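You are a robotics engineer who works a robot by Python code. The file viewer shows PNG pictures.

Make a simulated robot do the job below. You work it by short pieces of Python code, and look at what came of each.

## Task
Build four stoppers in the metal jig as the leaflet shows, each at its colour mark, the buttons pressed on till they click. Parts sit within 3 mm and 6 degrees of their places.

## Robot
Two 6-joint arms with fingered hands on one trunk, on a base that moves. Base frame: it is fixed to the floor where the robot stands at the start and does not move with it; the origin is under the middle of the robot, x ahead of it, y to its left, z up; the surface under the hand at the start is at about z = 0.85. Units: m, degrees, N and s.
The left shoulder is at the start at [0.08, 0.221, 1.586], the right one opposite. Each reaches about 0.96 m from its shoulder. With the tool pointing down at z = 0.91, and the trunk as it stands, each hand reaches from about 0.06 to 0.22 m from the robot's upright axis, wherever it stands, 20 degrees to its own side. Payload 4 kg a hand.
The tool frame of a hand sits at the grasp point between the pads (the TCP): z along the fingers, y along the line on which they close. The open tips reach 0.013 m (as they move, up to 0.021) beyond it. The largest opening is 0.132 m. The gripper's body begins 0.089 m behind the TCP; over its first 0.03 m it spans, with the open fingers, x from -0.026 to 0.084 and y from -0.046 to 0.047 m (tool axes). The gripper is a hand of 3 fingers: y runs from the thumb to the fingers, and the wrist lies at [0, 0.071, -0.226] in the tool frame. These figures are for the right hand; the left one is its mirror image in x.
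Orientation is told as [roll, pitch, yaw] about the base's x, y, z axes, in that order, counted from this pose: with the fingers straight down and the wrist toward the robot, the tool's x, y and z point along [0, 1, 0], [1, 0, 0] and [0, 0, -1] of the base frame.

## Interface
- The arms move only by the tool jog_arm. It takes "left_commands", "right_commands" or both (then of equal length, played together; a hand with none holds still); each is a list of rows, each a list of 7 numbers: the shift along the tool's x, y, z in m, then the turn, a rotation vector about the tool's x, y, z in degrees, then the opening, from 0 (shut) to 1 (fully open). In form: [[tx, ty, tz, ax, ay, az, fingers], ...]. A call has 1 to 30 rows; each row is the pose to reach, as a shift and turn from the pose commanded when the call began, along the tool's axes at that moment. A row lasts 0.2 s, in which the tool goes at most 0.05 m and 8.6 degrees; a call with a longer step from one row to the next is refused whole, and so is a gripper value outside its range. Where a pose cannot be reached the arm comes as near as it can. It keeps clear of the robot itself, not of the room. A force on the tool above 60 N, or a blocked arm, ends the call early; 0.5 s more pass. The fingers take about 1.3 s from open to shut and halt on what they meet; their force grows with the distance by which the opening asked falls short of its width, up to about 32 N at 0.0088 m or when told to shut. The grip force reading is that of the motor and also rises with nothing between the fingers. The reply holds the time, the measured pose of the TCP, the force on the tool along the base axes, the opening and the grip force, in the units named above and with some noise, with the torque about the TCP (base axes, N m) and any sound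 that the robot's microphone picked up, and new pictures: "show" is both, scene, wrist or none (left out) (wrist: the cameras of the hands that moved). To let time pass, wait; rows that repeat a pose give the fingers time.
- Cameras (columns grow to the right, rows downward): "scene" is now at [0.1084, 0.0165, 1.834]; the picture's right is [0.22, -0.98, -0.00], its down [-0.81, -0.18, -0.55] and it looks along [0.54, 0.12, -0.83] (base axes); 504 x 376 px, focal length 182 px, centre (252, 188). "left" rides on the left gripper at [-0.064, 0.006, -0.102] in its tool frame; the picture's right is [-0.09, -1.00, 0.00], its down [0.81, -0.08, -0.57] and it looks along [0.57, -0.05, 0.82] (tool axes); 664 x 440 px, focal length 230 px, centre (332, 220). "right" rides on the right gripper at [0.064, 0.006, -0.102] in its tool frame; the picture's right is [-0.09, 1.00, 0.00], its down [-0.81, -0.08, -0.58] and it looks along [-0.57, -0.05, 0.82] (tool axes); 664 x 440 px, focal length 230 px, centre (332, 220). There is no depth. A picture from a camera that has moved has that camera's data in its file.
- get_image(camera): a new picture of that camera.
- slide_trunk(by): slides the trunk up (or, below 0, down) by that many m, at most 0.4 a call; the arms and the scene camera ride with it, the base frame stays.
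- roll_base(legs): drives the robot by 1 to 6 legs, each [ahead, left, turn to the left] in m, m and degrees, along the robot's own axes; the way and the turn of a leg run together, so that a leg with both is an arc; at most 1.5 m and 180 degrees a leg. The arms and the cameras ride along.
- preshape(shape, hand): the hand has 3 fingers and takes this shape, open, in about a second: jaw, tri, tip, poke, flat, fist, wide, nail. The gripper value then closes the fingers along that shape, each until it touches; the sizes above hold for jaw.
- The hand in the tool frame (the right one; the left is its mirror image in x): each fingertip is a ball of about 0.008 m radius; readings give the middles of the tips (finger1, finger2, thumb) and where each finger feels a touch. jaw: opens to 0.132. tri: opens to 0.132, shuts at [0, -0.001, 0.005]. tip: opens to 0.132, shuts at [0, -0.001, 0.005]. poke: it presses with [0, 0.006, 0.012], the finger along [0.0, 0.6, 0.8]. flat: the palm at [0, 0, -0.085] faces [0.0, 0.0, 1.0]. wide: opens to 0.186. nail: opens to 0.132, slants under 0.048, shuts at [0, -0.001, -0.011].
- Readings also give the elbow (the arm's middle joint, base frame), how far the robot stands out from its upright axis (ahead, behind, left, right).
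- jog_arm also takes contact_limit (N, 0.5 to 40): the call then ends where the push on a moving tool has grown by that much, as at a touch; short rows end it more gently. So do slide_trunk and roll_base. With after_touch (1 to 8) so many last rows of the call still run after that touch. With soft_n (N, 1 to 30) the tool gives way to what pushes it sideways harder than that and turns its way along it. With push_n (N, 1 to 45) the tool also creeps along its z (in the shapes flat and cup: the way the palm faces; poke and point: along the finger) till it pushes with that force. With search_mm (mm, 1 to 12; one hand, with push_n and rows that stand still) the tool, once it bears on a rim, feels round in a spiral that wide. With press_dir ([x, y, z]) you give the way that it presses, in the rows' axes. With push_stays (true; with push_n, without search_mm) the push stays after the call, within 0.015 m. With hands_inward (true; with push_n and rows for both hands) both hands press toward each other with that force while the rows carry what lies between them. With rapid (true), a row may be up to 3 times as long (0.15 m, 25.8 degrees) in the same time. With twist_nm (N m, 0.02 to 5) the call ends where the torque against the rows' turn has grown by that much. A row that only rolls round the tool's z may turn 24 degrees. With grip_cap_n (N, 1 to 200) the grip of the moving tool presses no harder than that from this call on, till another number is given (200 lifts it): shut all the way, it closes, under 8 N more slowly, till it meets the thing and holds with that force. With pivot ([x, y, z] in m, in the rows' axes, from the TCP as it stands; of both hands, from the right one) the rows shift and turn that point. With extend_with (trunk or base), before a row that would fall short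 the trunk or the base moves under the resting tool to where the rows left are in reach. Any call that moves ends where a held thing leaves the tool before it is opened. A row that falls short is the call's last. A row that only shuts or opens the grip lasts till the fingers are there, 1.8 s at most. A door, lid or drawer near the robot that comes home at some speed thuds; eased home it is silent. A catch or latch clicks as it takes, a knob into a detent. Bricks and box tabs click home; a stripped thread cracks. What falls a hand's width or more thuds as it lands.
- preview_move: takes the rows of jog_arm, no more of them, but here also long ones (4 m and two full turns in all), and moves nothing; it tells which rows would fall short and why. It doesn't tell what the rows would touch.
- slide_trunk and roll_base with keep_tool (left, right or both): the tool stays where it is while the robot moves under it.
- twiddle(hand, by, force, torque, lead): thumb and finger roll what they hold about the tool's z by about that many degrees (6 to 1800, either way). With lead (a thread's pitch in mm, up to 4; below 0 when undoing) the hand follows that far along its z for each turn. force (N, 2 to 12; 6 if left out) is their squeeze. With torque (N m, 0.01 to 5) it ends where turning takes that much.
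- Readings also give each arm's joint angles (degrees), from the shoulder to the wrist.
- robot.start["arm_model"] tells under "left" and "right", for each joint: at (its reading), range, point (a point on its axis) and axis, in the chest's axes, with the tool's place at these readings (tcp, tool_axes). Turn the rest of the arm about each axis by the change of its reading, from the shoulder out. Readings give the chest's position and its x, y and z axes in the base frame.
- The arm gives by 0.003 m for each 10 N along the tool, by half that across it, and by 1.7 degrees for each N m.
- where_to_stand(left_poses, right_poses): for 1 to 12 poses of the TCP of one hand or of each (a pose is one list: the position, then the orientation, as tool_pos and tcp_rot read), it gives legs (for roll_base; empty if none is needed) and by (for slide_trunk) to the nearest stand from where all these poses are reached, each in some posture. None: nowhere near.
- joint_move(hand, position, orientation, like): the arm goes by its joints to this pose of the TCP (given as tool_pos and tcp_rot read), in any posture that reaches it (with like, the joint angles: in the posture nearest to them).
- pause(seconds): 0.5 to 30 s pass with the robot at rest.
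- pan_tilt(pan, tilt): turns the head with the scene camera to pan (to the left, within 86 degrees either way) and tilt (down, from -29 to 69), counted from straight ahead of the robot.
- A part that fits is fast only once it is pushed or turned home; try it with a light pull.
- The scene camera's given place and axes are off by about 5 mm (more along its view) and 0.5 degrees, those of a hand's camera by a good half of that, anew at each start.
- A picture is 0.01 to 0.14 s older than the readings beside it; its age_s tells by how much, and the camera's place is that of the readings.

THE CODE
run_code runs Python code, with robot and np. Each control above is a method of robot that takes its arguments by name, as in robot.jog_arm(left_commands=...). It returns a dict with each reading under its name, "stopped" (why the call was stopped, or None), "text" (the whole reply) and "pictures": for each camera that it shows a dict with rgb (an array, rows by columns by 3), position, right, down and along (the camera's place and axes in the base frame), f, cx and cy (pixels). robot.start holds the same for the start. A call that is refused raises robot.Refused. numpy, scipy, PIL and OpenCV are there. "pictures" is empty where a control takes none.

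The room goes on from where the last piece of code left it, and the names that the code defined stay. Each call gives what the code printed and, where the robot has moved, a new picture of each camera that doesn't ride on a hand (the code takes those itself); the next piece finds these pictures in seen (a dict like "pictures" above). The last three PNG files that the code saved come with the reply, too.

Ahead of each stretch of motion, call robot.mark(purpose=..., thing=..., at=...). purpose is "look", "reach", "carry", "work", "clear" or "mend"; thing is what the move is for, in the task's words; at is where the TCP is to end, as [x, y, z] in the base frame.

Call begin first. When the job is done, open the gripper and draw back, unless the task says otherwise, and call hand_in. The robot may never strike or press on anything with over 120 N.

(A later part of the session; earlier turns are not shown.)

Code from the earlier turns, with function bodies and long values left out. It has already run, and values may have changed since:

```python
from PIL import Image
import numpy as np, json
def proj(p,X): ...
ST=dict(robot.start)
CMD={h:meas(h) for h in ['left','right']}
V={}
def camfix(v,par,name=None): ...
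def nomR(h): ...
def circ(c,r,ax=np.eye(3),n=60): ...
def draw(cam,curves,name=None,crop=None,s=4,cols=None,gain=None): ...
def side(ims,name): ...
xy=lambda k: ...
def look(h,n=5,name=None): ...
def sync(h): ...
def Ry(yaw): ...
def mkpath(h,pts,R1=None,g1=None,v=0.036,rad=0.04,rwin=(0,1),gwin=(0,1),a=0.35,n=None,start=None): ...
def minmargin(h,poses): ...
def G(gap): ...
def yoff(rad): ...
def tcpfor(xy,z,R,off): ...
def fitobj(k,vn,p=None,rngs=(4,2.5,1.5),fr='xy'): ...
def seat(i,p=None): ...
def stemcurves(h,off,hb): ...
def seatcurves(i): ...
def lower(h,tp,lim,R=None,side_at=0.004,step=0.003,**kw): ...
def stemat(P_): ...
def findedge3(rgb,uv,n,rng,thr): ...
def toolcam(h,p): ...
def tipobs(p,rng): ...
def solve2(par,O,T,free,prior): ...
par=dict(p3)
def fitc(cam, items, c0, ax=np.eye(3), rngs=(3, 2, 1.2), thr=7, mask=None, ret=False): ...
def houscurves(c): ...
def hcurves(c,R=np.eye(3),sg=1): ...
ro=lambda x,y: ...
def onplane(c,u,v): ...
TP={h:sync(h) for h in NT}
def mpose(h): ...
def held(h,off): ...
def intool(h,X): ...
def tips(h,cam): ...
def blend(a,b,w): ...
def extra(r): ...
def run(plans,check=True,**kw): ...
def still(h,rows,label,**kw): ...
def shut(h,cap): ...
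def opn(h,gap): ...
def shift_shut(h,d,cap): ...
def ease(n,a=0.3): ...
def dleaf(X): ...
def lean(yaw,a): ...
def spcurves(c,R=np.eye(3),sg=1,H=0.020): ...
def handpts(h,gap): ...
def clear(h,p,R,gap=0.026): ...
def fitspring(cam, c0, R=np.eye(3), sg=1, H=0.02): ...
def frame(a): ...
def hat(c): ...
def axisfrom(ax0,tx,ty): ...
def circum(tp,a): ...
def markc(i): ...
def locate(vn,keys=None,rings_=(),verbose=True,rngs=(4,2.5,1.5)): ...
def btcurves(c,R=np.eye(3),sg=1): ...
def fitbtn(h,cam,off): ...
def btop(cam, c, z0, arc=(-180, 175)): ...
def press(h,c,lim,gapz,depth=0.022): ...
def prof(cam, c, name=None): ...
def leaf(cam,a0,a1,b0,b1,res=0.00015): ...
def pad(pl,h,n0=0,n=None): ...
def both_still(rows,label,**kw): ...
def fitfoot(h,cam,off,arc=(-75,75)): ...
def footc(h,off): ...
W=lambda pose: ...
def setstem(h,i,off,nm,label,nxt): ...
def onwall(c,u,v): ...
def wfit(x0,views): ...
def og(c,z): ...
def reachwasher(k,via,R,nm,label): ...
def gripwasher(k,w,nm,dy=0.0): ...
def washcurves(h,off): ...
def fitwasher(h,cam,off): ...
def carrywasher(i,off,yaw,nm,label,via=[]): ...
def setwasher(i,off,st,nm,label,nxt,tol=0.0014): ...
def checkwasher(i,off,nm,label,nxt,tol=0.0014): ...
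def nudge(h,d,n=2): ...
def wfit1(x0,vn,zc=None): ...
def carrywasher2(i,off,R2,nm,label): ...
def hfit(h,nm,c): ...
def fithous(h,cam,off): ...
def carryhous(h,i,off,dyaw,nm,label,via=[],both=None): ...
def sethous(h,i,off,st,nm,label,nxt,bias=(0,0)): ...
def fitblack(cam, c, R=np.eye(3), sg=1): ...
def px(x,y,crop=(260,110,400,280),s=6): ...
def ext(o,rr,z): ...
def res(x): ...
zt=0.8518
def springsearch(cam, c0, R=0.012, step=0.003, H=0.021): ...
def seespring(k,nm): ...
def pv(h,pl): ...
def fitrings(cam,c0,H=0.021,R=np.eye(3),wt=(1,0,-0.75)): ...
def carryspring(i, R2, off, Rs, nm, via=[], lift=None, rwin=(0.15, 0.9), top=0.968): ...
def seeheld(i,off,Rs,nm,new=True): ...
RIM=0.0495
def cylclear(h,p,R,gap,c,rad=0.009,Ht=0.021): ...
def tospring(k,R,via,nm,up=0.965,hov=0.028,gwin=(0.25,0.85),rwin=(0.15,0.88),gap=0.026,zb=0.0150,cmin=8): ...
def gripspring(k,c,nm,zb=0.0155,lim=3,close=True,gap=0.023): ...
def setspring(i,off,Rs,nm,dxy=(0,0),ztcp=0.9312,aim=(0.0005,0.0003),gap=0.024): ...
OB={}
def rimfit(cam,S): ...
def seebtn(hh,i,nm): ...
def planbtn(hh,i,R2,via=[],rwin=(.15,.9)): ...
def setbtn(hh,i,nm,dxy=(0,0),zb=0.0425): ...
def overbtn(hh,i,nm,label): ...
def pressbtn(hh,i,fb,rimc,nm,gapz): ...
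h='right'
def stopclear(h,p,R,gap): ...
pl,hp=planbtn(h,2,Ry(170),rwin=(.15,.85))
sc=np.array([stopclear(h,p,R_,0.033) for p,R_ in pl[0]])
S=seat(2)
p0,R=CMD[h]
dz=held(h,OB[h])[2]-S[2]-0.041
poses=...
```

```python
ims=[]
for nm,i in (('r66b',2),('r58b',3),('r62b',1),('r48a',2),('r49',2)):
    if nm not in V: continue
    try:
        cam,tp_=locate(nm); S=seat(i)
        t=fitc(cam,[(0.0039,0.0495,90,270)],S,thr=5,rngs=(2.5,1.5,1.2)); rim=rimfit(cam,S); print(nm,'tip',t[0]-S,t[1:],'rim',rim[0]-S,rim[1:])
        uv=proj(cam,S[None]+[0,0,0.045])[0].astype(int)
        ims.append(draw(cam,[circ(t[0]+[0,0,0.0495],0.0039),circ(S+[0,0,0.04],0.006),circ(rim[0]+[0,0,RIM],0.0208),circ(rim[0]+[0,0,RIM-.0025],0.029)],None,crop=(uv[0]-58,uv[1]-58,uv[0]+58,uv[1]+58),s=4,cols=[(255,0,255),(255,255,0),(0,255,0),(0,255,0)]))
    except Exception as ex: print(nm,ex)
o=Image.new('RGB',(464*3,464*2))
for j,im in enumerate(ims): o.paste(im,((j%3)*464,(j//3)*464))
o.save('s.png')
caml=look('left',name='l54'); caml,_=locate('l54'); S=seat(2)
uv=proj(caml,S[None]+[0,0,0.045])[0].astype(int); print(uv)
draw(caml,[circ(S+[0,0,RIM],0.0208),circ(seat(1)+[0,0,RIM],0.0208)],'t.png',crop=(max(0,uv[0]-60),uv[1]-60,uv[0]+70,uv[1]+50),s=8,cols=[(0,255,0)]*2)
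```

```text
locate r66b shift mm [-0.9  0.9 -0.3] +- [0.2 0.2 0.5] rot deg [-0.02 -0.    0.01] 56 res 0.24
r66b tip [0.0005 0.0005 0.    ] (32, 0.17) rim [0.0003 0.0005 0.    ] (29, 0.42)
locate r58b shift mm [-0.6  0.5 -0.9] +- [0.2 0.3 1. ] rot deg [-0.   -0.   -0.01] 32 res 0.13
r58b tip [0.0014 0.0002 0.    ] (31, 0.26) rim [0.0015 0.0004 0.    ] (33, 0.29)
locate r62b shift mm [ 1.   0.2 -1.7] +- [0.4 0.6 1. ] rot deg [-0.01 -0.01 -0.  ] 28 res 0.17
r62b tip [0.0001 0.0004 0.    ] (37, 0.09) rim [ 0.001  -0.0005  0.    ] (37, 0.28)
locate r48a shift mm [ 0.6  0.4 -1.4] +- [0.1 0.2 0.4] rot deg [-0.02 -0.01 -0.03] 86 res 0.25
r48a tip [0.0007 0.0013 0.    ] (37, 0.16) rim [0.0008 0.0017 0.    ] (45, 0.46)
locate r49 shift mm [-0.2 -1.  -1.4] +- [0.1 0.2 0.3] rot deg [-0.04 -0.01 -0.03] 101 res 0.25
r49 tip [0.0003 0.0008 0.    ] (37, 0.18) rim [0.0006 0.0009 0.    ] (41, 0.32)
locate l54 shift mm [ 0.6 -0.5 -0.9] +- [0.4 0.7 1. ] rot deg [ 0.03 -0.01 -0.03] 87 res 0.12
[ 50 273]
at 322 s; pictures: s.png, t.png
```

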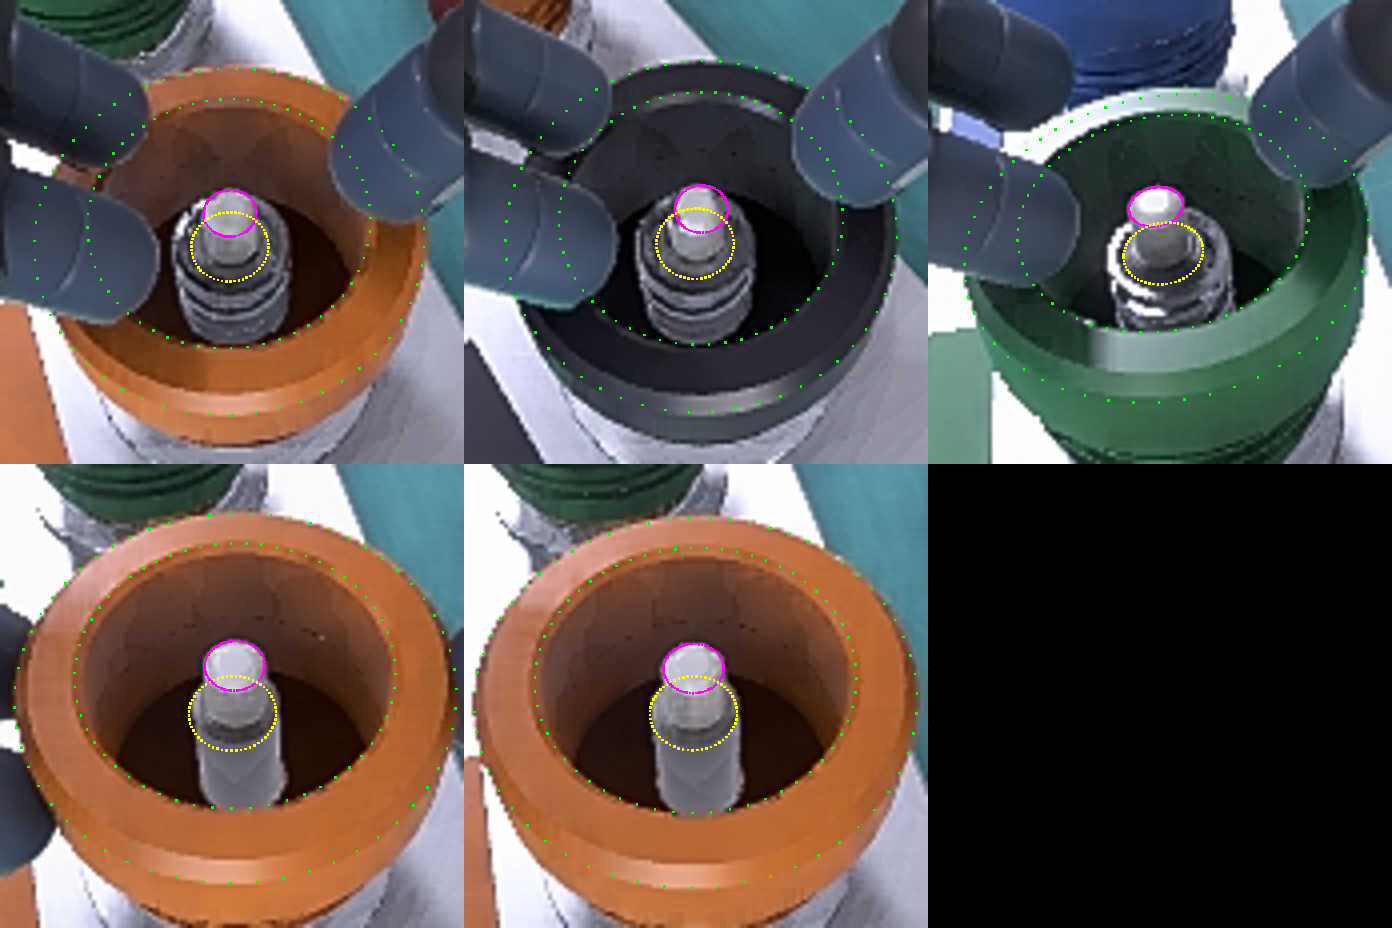

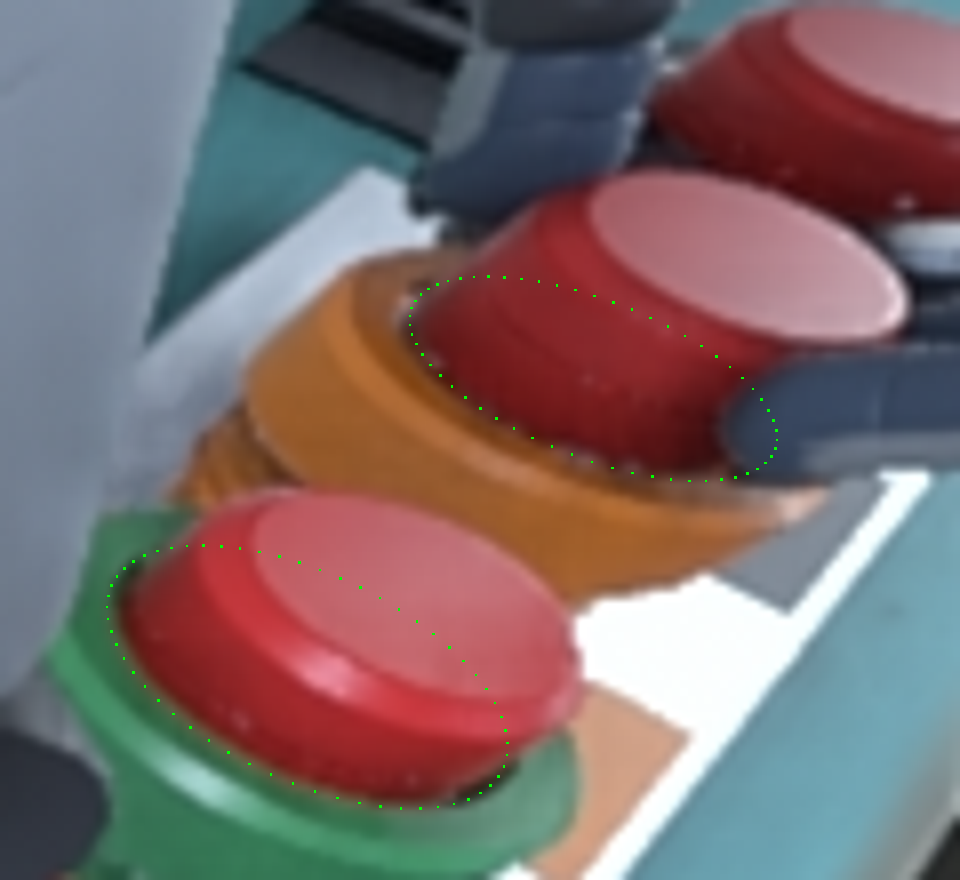

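```python
nudge(h,[-0.0002,-0.0012,0.0],n=2)
o_,rimc,cam=seebtn(h,2,'r80')
```

```text
right rows 2 at [0.7004 0.2586 0.935 ] [  0.16   0.22 170.42] off mm [-0.1 -1.1  0.4] F [0.3, 0.2, -0.4] gap 0.0316 grip 9.9
  t 322.8 stopped: None chest z 1.4774 ['right_touch: [[0.0086, 0.0189, 0.0052], [-0.0101, 0.02, 0.0046], [0.0007, -0.017, 0.0042]]']
locate r80 shift mm [ 0.5 -0.2 -2.7] +- [0.2 0.2 0.5] rot deg [-0.05 -0.01 -0.03] 65 res 0.13
(array([0.0001, 0.001 , 0.018 ]), 44, 0.18) button-seat [ 0.0005 -0.0006  0.0508] rim-seat [0.001  0.0014 0.    ] (37, 0.22) cmd-true [-0.0004  0.0012  0.0024]
at 323 s; pictures: scene, r.png
```

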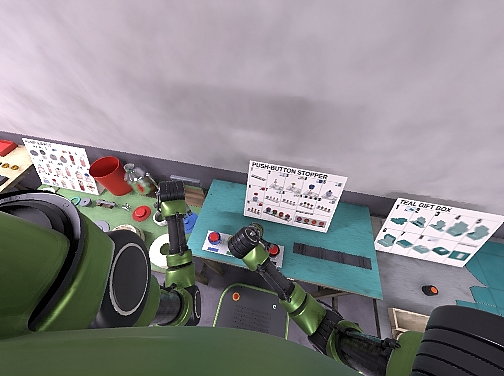

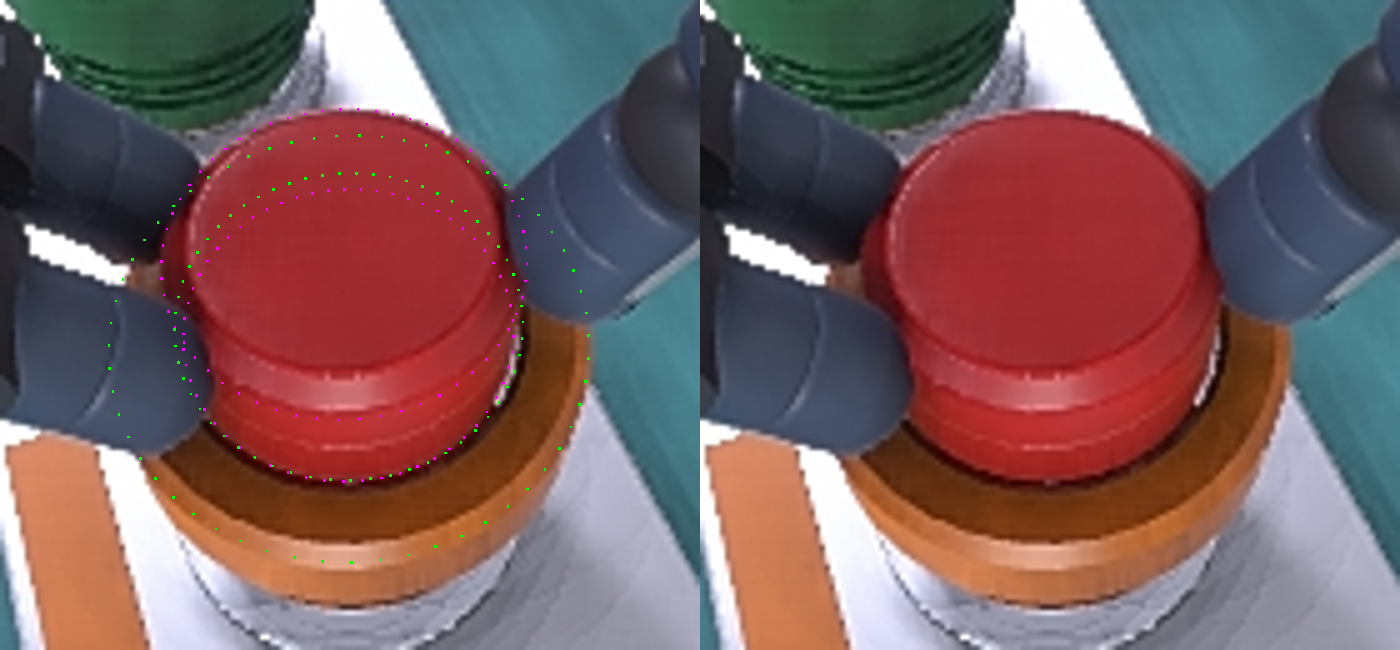

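```python
S=seat(2); OR=[1,0,-1]; ims=[]
for nm in ('r49','r65','r66a','r66b','r77','r78','r79','r80'):
    cam,tp_=locate(nm,verbose=False)
    a1=fitc(cam,[(0.029,0.0365,-60,60,OR),(0.029,0.046,75,100,OR),(0.029,0.046,-100,-75,OR)],S,rngs=(4,2.5,1.5),thr=8)
    print(nm,(a1[0]-S)[:2]*1000,a1[1:],'tcp',((tp_[0]-S)*1000).round(1))
    if nm in ('r66b','r77','r78','r79','r80','r65'):
        uv=proj(cam,S[None]+[0,0,0.04])[0].astype(int)
        ims.append(draw(cam,[circ(a1[0]+[0,0,0.0365],0.029),circ(a1[0]+[0,0,0.046],0.029),circ(a1[0]+[0,0,RIM],0.0208)]+seatcurves(2),None,crop=(uv[0]-58,uv[1]-64,uv[0]+58,uv[1]+52),s=4,cols=[(0,255,0)]*3+[(255,0,0)]*2))
o=Image.new('RGB',(464*3,464*2))
for j,im in enumerate(ims): o.paste(im,((j%3)*464,(j//3)*464))
o.save('s.png')
```

```text
r49 [0.6519 0.125 ] (28, 0.41) tcp [ 0.1 -2.1 45.7]
r65 [0.6412 0.0389] (33, 0.26) tcp [ 1.8  0.2 77.9]
r66a [ 0.7736 -0.1165] (31, 0.42) tcp [ 1.6 -0.5 67.4]
r66b [ 0.661  -0.1637] (28, 0.31) tcp [ 1.5 -0.4 67.2]
r77 [ 0.5191 -0.0572] (30, 0.37) tcp [ 1.4  0.7 74. ]
r78 [1.0427 0.2813] (29, 0.36) tcp [ 2.6  0.8 70.8]
r79 [1.1892 0.9955] (29, 0.38) tcp [ 1.7  1.1 69.5]
r80 [0.8626 0.175 ] (29, 0.35) tcp [ 1.4 -0.5 68.8]
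at 323 s; pictures: s.png
```

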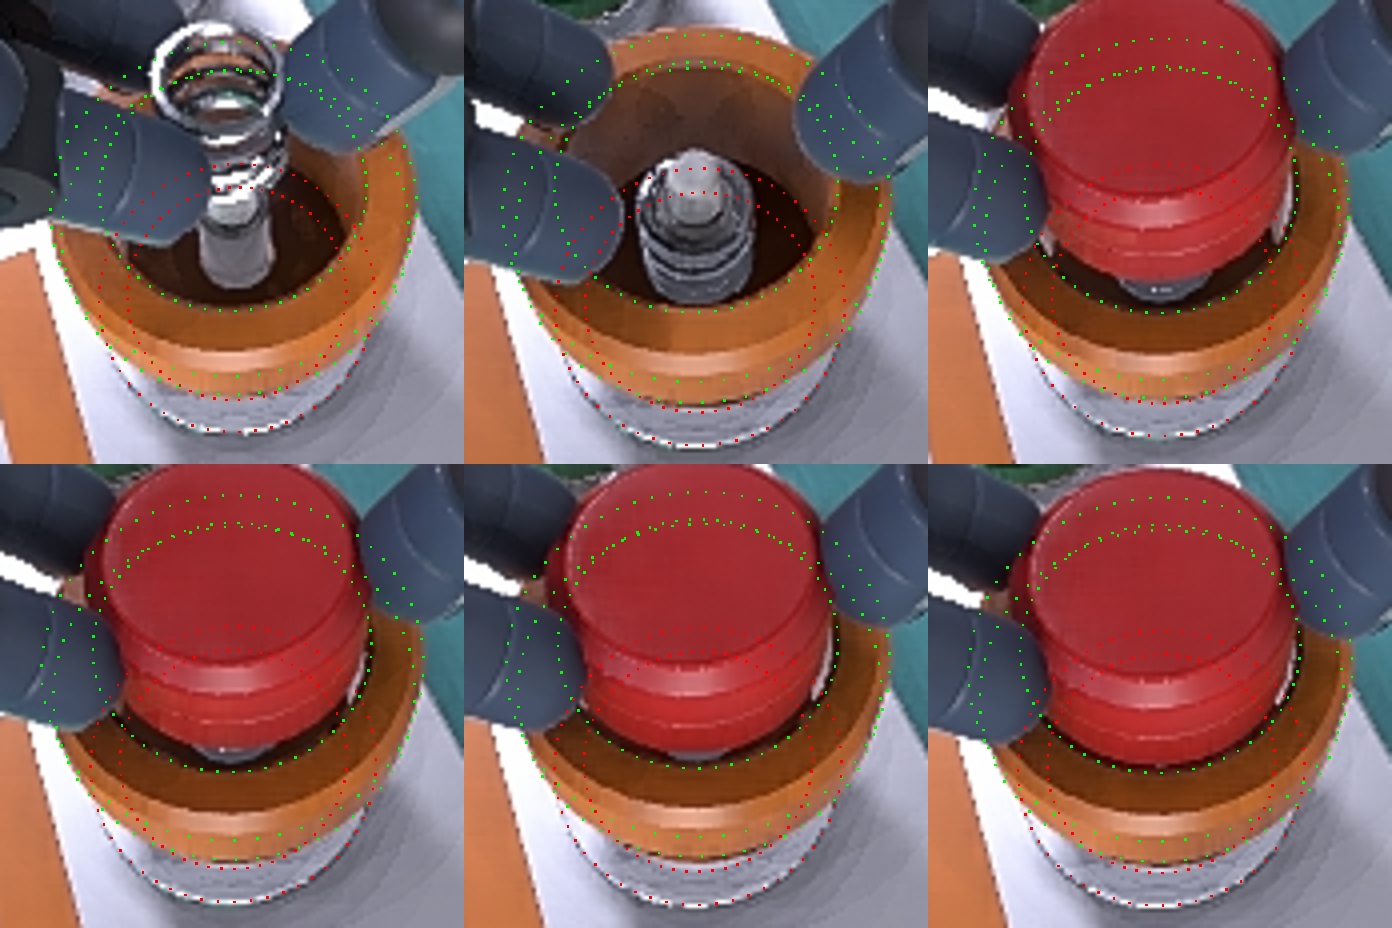

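```python
p0,R=CMD[h]
poses=[(p0+[0,0.0002,-z],R) for z in np.arange(0.0015,0.0106,0.0015)]
r=run({h:(poses,[0.0]*len(poses))},contact_limit=3.5)
o_,rimc,cam=seebtn(h,2,'r81')
a1=fitc(cam,[(0.029,0.0365,-60,60,OR),(0.029,0.046,75,100,OR),(0.029,0.046,-100,-75,OR)],S,rngs=(4,2.5,1.5),thr=8); print((a1[0]-S)*1000)
```

```text
right rows 7 at [0.7013 0.2575 0.9287] [  0.21   0.14 170.33] off mm [ 0.8 -2.3  4.4] F [-0.6, -0.5, 1.0] gap 0.0323 grip 10.5
  t 324.6 stopped: stopped in row 7 (right hand): the force on the tool changed by as much as was asked; the  chest z 1.4774 ['right_touch: [[0.0093, 0.0182, 0.0053], [-0.0096, 0.0197, 0.0052], [-0.0003, -0.0175, 0.0044]]']
locate r81 shift mm [ 0.2  0.5 -1.3] +- [0.2 0.2 0.5] rot deg [-0.01 -0.01  0.02] 63 res 0.14
(array([-0.0011,  0.0009,  0.018 ]), 41, 0.42) button-seat [0.0013 0.0002 0.0458] rim-seat [ 0.0021 -0.0002  0.    ] (28, 0.32) cmd-true [-0.0002 -0.0005  0.0013]
[ 1.2925 -0.2362  0.    ]
at 325 s; pictures: scene, r.png
```

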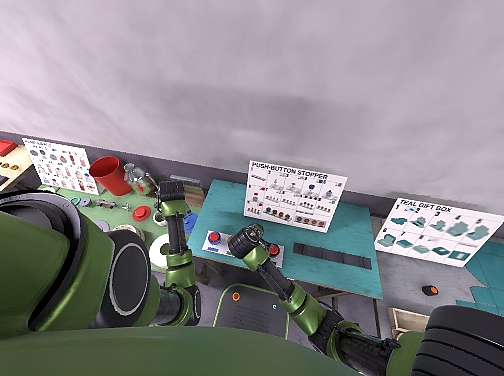

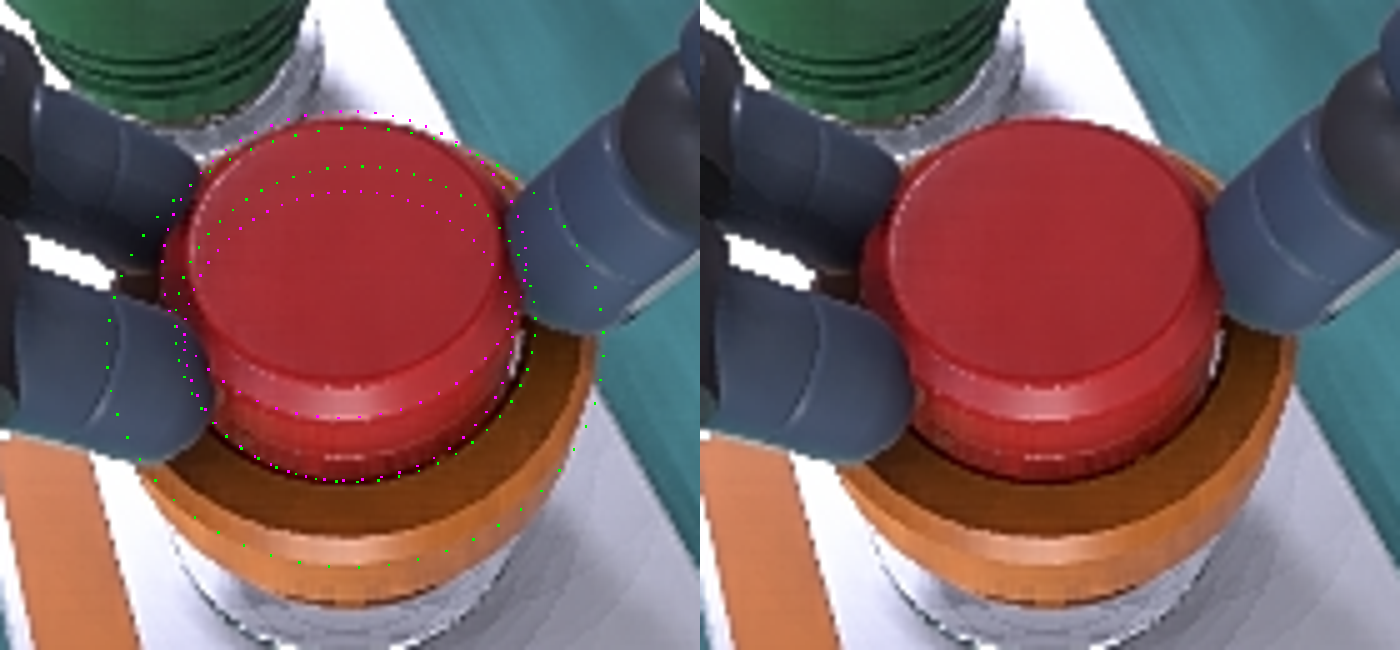

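```python
fb,rimc=overbtn('right',2,'r82','press the button of the orange stopper')
```

```text
open [0.7011 0.2573 0.9287] off mm [-0.2 -0.1  0. ] gap 0.046 grip 0.1 F [-0.4, 0.4, -0.4] tips [[0.012, 0.0304, 0.0055], [-0.0122, 0.0315, 0.0044], [0.0, -0.0327, 0.0038]] None []
locate r82a shift mm [ 0.2  0.4 -1.3] +- [0.2 0.2 0.4] rot deg [-0.03 -0.01  0.05] 77 res 0.23
button [ 0.0006 -0.0005  0.    ] (33, 0.18) rim [ 0.0009 -0.0005  0.    ]
right rows 6 at [0.7002 0.2579 0.9511] [  0.25   0.21 170.28] off mm [-1.1  0.4 -0.5] F [-0.5, 0.0, 0.0] gap 0.0002 grip 9.9
  t 329.2 stopped: None chest z 1.4774 []
locate r82b shift mm [ 1.  -0.2 -0.5] +- [0.2 0.2 0.7] rot deg [ 0.   -0.01  0.05] 45 res 0.13
rim [ 0.0009 -0.0006  0.    ] tcp [ 0.0017 -0.0012  0.0871] cmd-true [-0.0001 -0.0002  0.001 ] [[0.0118, 0.005, 0.0031], [-0.0121, 0.0044, 0.0058], [-0.0001, -0.0041, 0.0022]]
at 329 s; pictures: scene, r.png
```

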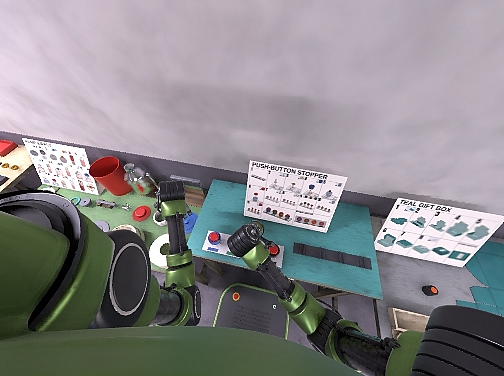

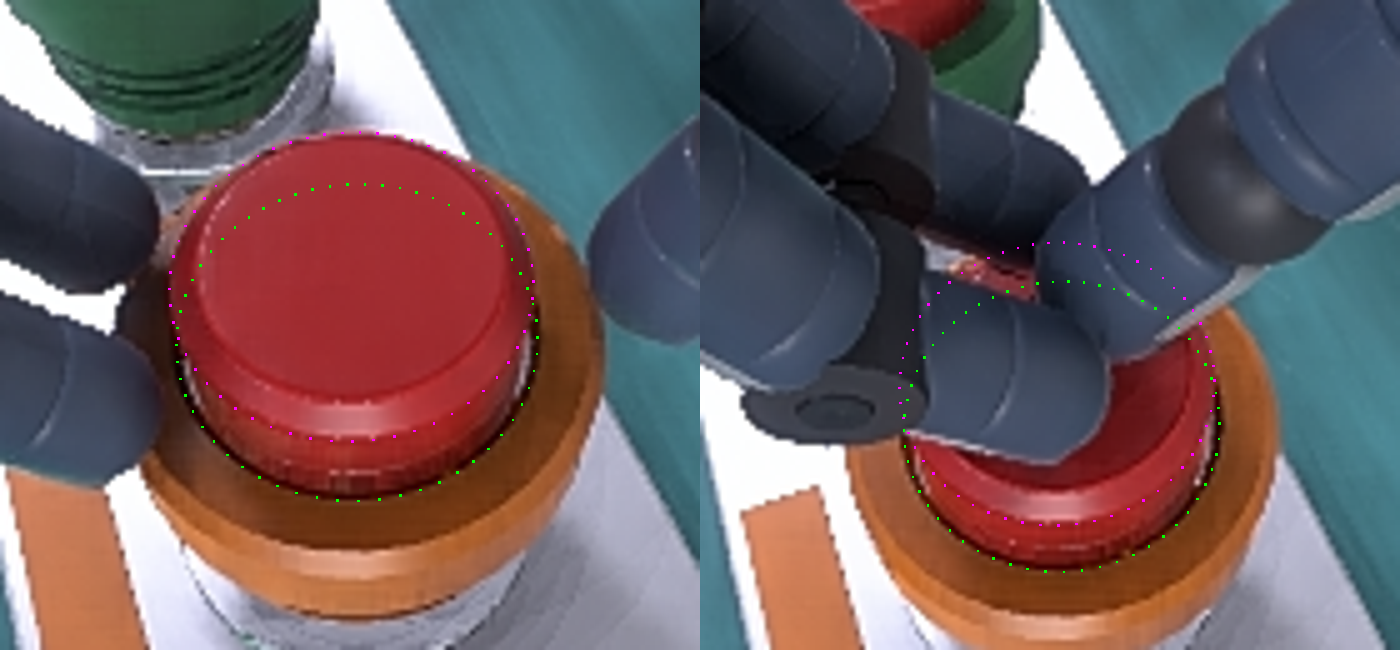

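```python
pressbtn('right',2,fb+[0,0.0005,0],rimc+[0,0.0005,0],'r83',0.008)
```

```text
right rows 13 at [0.7011 0.2592 0.9403] [ -0.04   0.43 170.36] off mm [-0.9  0.8 18.7] F [-0.3, -0.3, 3.2] gap 0.0002 grip 9.3
  t 331.8 stopped: stopped in row 10 (right hand): the force on the tool changed by as much as was asked; the chest z 1.4772 ['heard: snap']
[[0.0116, 0.0041, 0.0047], [-0.0117, 0.0035, 0.004], [-0.0002, -0.0034, 0.0017]]
['heard: snap', "stopped in row 10 (right hand): the force on the tool changed by as much as was asked; the commanded pose now lies on the row's line, as far along as the tool got"]
locate r83 shift mm [ 1.4  0.8 -1.2] +- [0.2 0.2 0.7] rot deg [-0.   -0.02 -0.02] 42 res 0.21
[0.003  0.0011 0.0756]
at 332 s; pictures: scene, r.png
```

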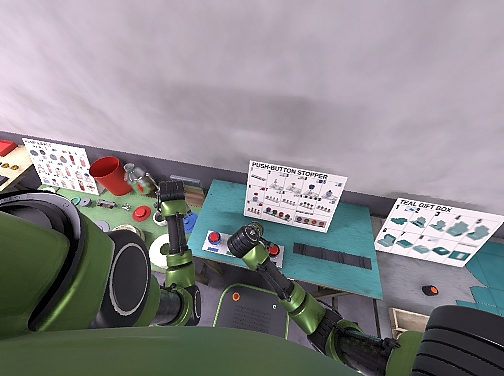

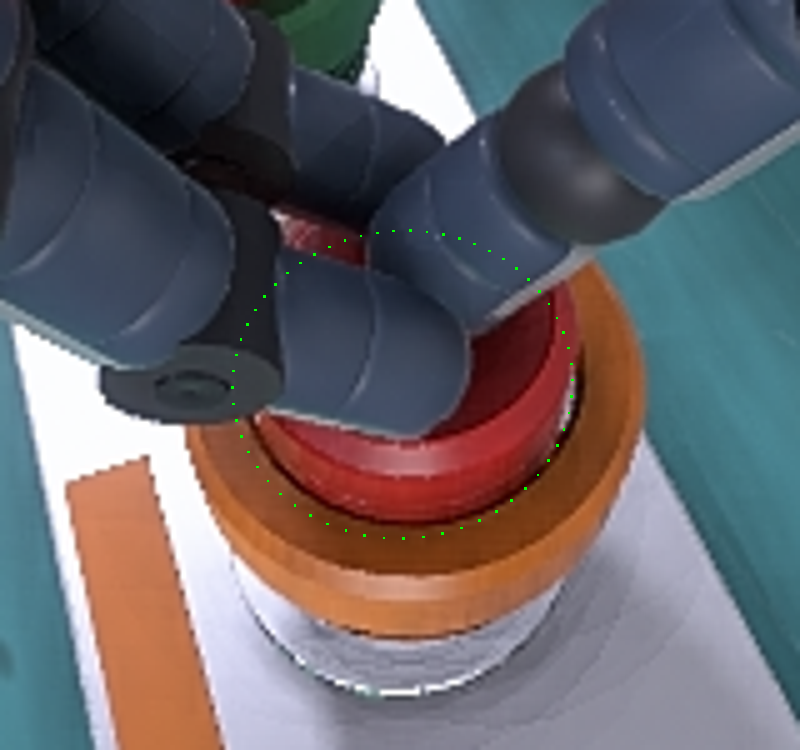

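```python
p0,Rn=CMD[h]; ep=np.array([0.745,0.03,0.995])
robot.mark(purpose='clear',thing='finished stoppers',at=ep.tolist())
pl=mkpath(h,[[p0[0],p0[1],0.992],ep],Ry(165),G(0.09),v=0.036,rad=0.03,gwin=(.12,.95),rwin=(.2,1),a=0.3)
print(minmargin(h,pl[0]),np.array([clear(h,p,R_,.09) for p,R_ in pl[0]]).min(0))
run({h:pl})
look('right',name='r84'); camr,_=locate('r84'); look('left',name='l55'); caml,_=locate('l55')
Image.fromarray(camr['rgb']).rotate(180).resize((1328,880),Image.BICUBIC).save('r.png')
Image.fromarray(caml['rgb']).rotate(180).crop((400,60,664,380)).resize((1056,1280),Image.BICUBIC).save('t.png')
```

```text
[22 19 17 18 20 17 15 13 12 11 11] [121 181 207 267 283 294]
right rows 11 at [0.745  0.0289 0.9945] [  0.21  -0.57 165.11] off mm [-0.  -1.1 -0.5] F [0.9, -0.4, -0.2] gap 0.0905 grip 0.0
  t 334.3 stopped: None chest z 1.4782 []
locate r84 shift mm [-0.6 -0.9 -0.6] +- [0.6 1.2 1.1] rot deg [-0.04  0.    0.02] 76 res 0.18
locate l55 shift mm [ 0.5 -0.4 -0.9] +- [0.4 0.6 0.9] rot deg [ 0.02 -0.01 -0.02] 92 res 0.12
at 334 s; pictures: scene, r.png, t.png
```

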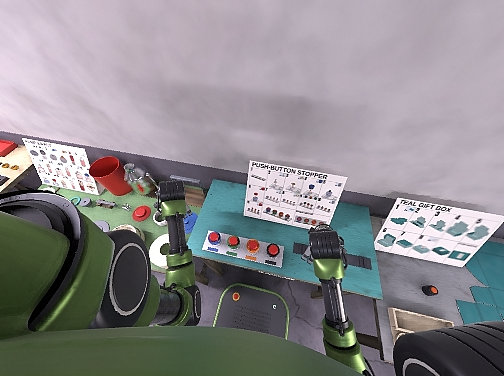

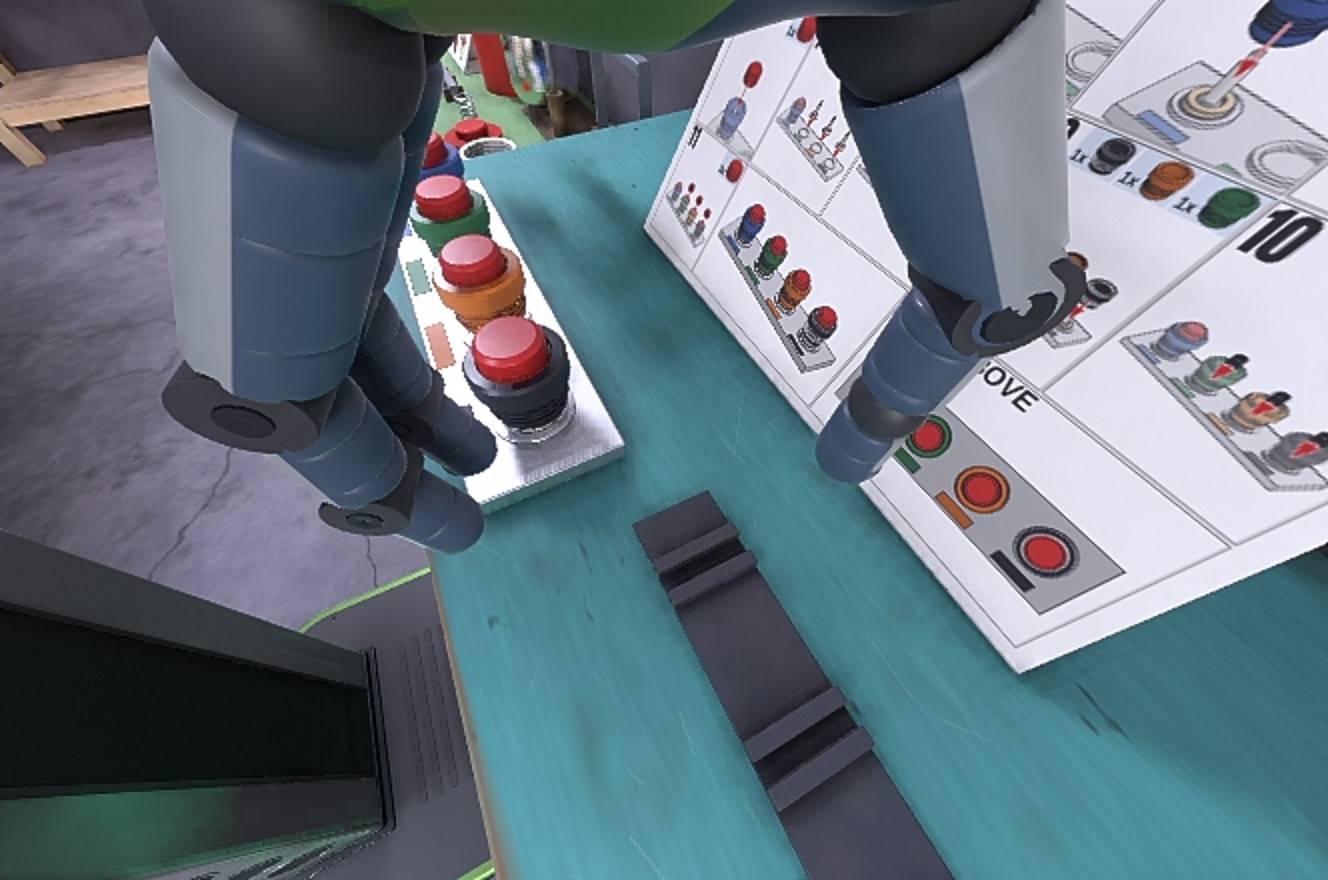

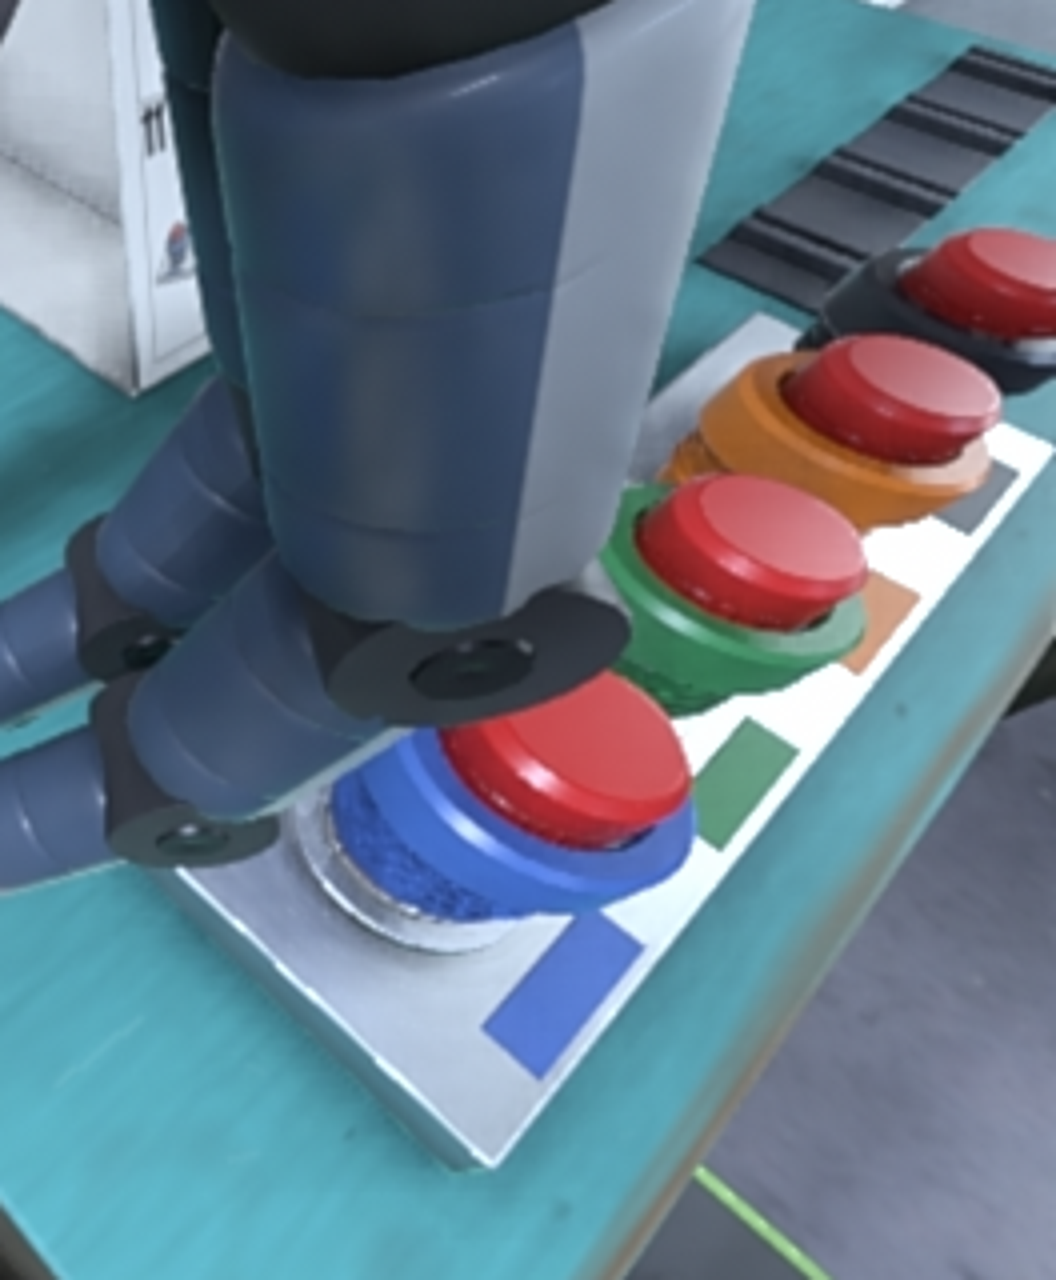

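```python
RG=[1,-1,0]
def btnedges(cam,c,zc):
    # far outline of the button's shoulder against the background
    d=cam['position']-c; a0=np.arctan2(d[1],d[0]); t=a0+np.radians(np.r_[np.arange(70,111,5.),np.arange(250,291,5.)])
    return t
curves=[];cols=[]
for i in range(4):
    S=seat(i); curves+=[circ(S+[0,0,0.0620],0.0168),circ(S+[0,0,RIM],0.0208),circ(S+[0,0,0.0365],0.029)]; cols+=[(255,255,0),(0,255,255),(0,255,0)]
uv=np.concatenate([proj(camr,c) for c in curves]); a1=draw(camr,curves,None,crop=(int(uv[:,0].min()-12),int(uv[:,1].min()-22),int(uv[:,0].max()+8),int(uv[:,1].max()+8)),s=6,cols=cols)
uv=np.concatenate([proj(caml,c) for c in curves]); a2=draw(caml,curves,None,crop=(0,int(uv[:,1].min()-15),int(uv[:,0].max()+8),int(uv[:,1].max()+8)),s=5,cols=cols)
side([a1,a2],'s.png'); print(a1.size,a2.size)
for nm,cam in (('r',camr),('l',caml)):
    for i in range(4):
        S=seat(i)
        if (nm,i) in (('r',0),('l',3),('l',0)): continue
        fb=fitc(cam,[(0.0194,0.0592,80,280,RG)],S,rngs=(2.5,1.5,1.2)); print(nm,i,((fb[0]-S)*1000).round(1),fb[1:])
```

```text
(636, 1020) (910, 970)
r 1 [-1.1  7.2  0. ] (34, 0.17)
r 2 [0.  4.7 0. ] (41, 0.31)
r 3 [0.  2.2 0. ] (35, 0.34)
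l 1 [ 0.  -2.7  0. ] (29, 0.29)
l 2 [ 0.8 -4.7  0. ] (24, 0.26)
at 334 s; pictures: s.png
```

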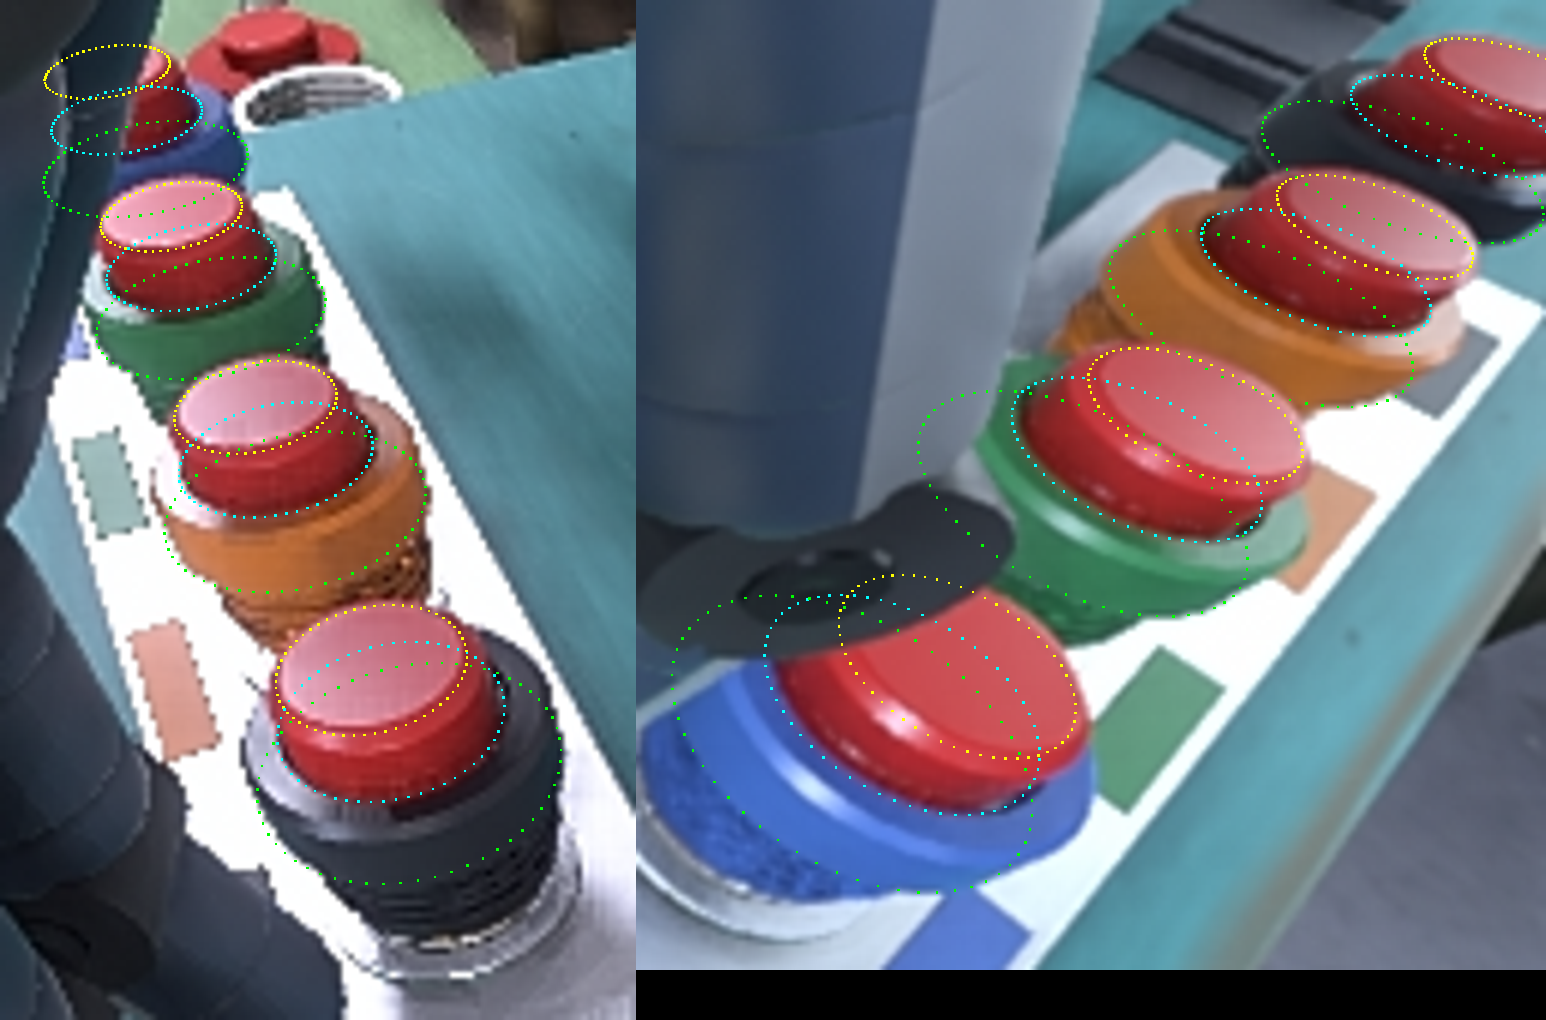

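```python
for nm,cam in (('r',camr),('l',caml)):
    for i in range(4):
        S=seat(i)
        if (nm,i) in (('r',0),('l',3)): continue
        it=[(0.0168,0.0620,120,240,RG)] if (nm,i)!=('l',0) else []
        it+=[(0.0168,0.0620,-70,70,[0,1,0])]
        fb=fitc(cam,it,S,rngs=(1.8,1.4,1.2),thr=4); print(nm,i,((fb[0]-S)*1000).round(1),fb[1:])
print(ST['left_finger_gap'],ST['right_finger_gap'],ST['left_tool_pos'],ST['right_tool_pos'])
Image.fromarray(seen['scene']['rgb']).crop((180,150,400,310)).resize((1320,960),Image.BICUBIC).save('s.png')
```

```text
r 1 [-0.4  3.2  0. ] (54, 0.17)
r 2 [0.2 2.8 0. ] (54, 0.09)
r 3 [-0.3  2.3  0. ] (51, 0.19)
l 0 [-0.4 -3.6  0. ] (18, 0.08)
l 1 [ 0.4 -3.2  0. ] (39, 0.34)
l 2 [ 0.6 -4.1  0. ] (52, 0.17)
0.0555 0.0905 [0.7381, 0.6018, 0.9864] [0.747, 0.0291, 0.9935]
at 334 s; pictures: s.png
```

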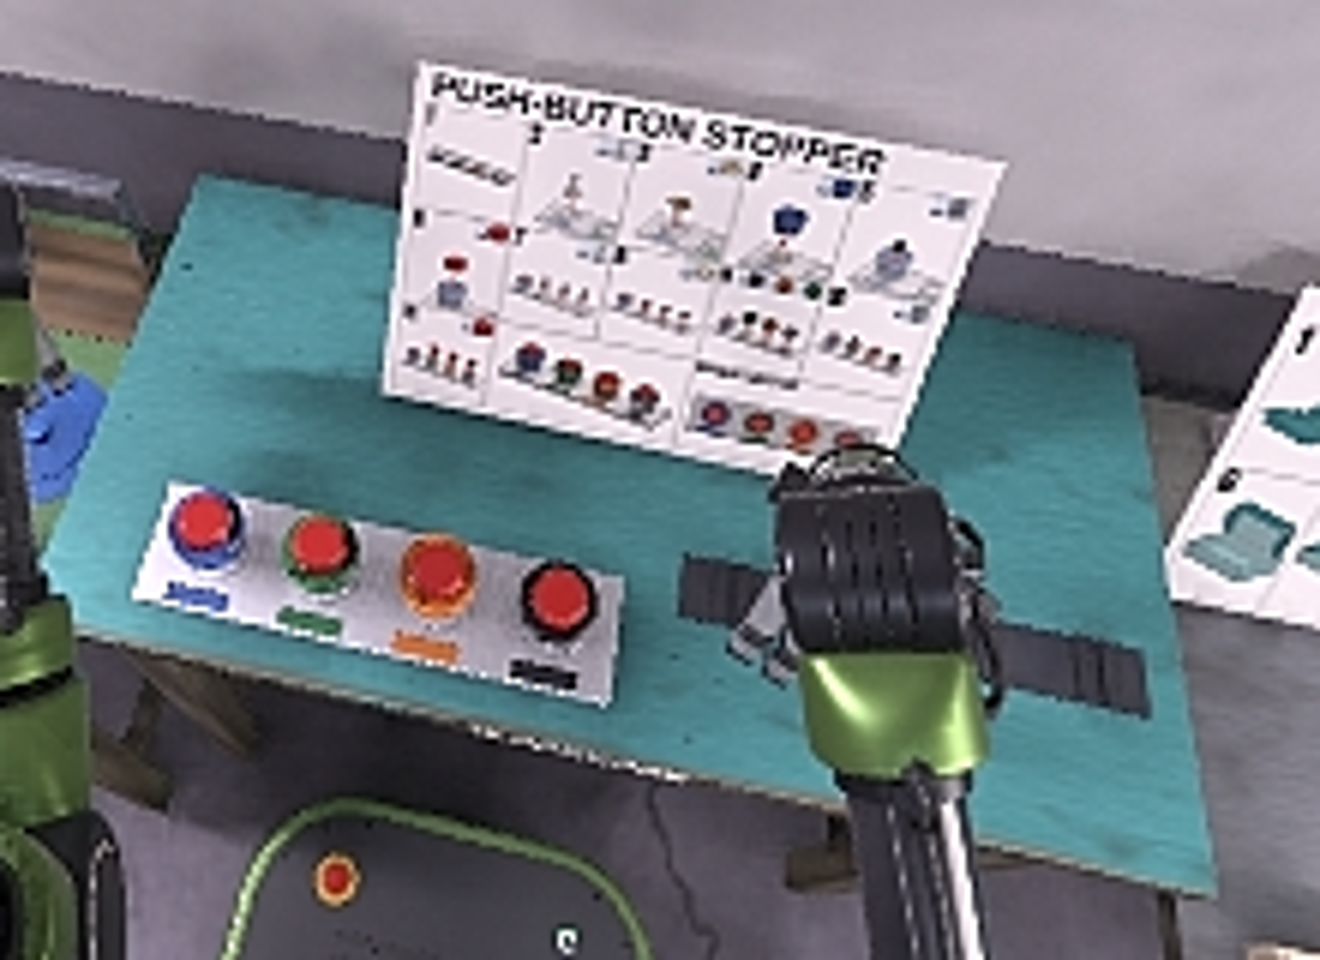

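```python
def topface(cam,c0,z,full=True):
    it=[(0.0168,z,120,240,RG),(0.0168,z,-70,70,[0,1,0])]
    return fitc(cam,it,c0,rngs=(2.5,1.6,1.2),thr=4)
def zfrom(cam,xy_,z0):
    S0=np.r_[xy_,seat(0)[2]]; f=topface(cam,S0,z0); f=topface(cam,f[0],z0); X=f[0]+[0,0,z0]; d=X-cam['position']
    t=((xy_-cam['position'][:2])@d[:2])/(d[:2]@d[:2]); return (cam['position']+t*d)[2]-S0[2],f[1:]
c54,_=locate('l54',verbose=False); c53,_=locate('l53',verbose=False)
print('orange held, bottom 51.5:',zfrom(c54,seat(2)[:2]+[0.0008,0.001],0.071))
print('black held, bottom 56.3:',zfrom(c53,seat(3)[:2]+[0.0005,-0.001],0.076))
for i in (1,2): print('final from left',i,zfrom(caml,seat(i)[:2],0.0637))
for i in (1,2,3): print('final from right',i,zfrom(camr,seat(i)[:2],0.0637))
c59=camfix(V['r59'],par); print('B3 on table',zfrom(c59,xy('B3')[:2],zt-seat(0)[2]+0.0195)[0]+seat(0)[2]-zt)
# close-ups before and after pressing
ims=[]
for nm,i in (('l51b',1),('l52',1),('r73b',3),('r74',3),('r82b',2),('r83',2)):
    cam,_=locate(nm,verbose=False); S=seat(i); rim=rimfit(cam,S)[0]
    d=cam['position']-rim; d[2]=0; d/=np.linalg.norm(d); uv=proj(cam,(rim+d*0.0194+[0,0,0.055])[None])[0].astype(int)
    cur=[circ(rim+[0,0,RIM],0.0208)]+[np.array([rim+d*0.0194+[0,0,z] for z in (0.050,0.052,0.054,0.056,0.058,0.060,0.062)])]
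    ims.append(draw(cam,cur,None,crop=(uv[0]-23,uv[1]-23,uv[0]+23,uv[1]+23),s=10,cols=[(0,255,0),(255,255,0)]))
o=Image.new('RGB',(460*3,460*2))
for j,im in enumerate(ims): o.paste(im,((j//2)*460,(j%2)*460))
o.save('s.png')
```

```text
orange held, bottom 51.5: (np.float64(0.07004255334001663), (46, 0.3))
black held, bottom 56.3: (np.float64(0.0750798474972103), (12, 0.08))
final from left 1 (np.float64(0.06425269847506332), (41, 0.37))
final from left 2 (np.float64(0.06376705839808494), (52, 0.11))
final from right 1 (np.float64(0.06341256801618911), (54, 0.17))
final from right 2 (np.float64(0.06358062349638449), (54, 0.08))
final from right 3 (np.float64(0.06392699117491862), (50, 0.22))
B3 on table 0.02099162989641279
at 334 s; pictures: s.png
```

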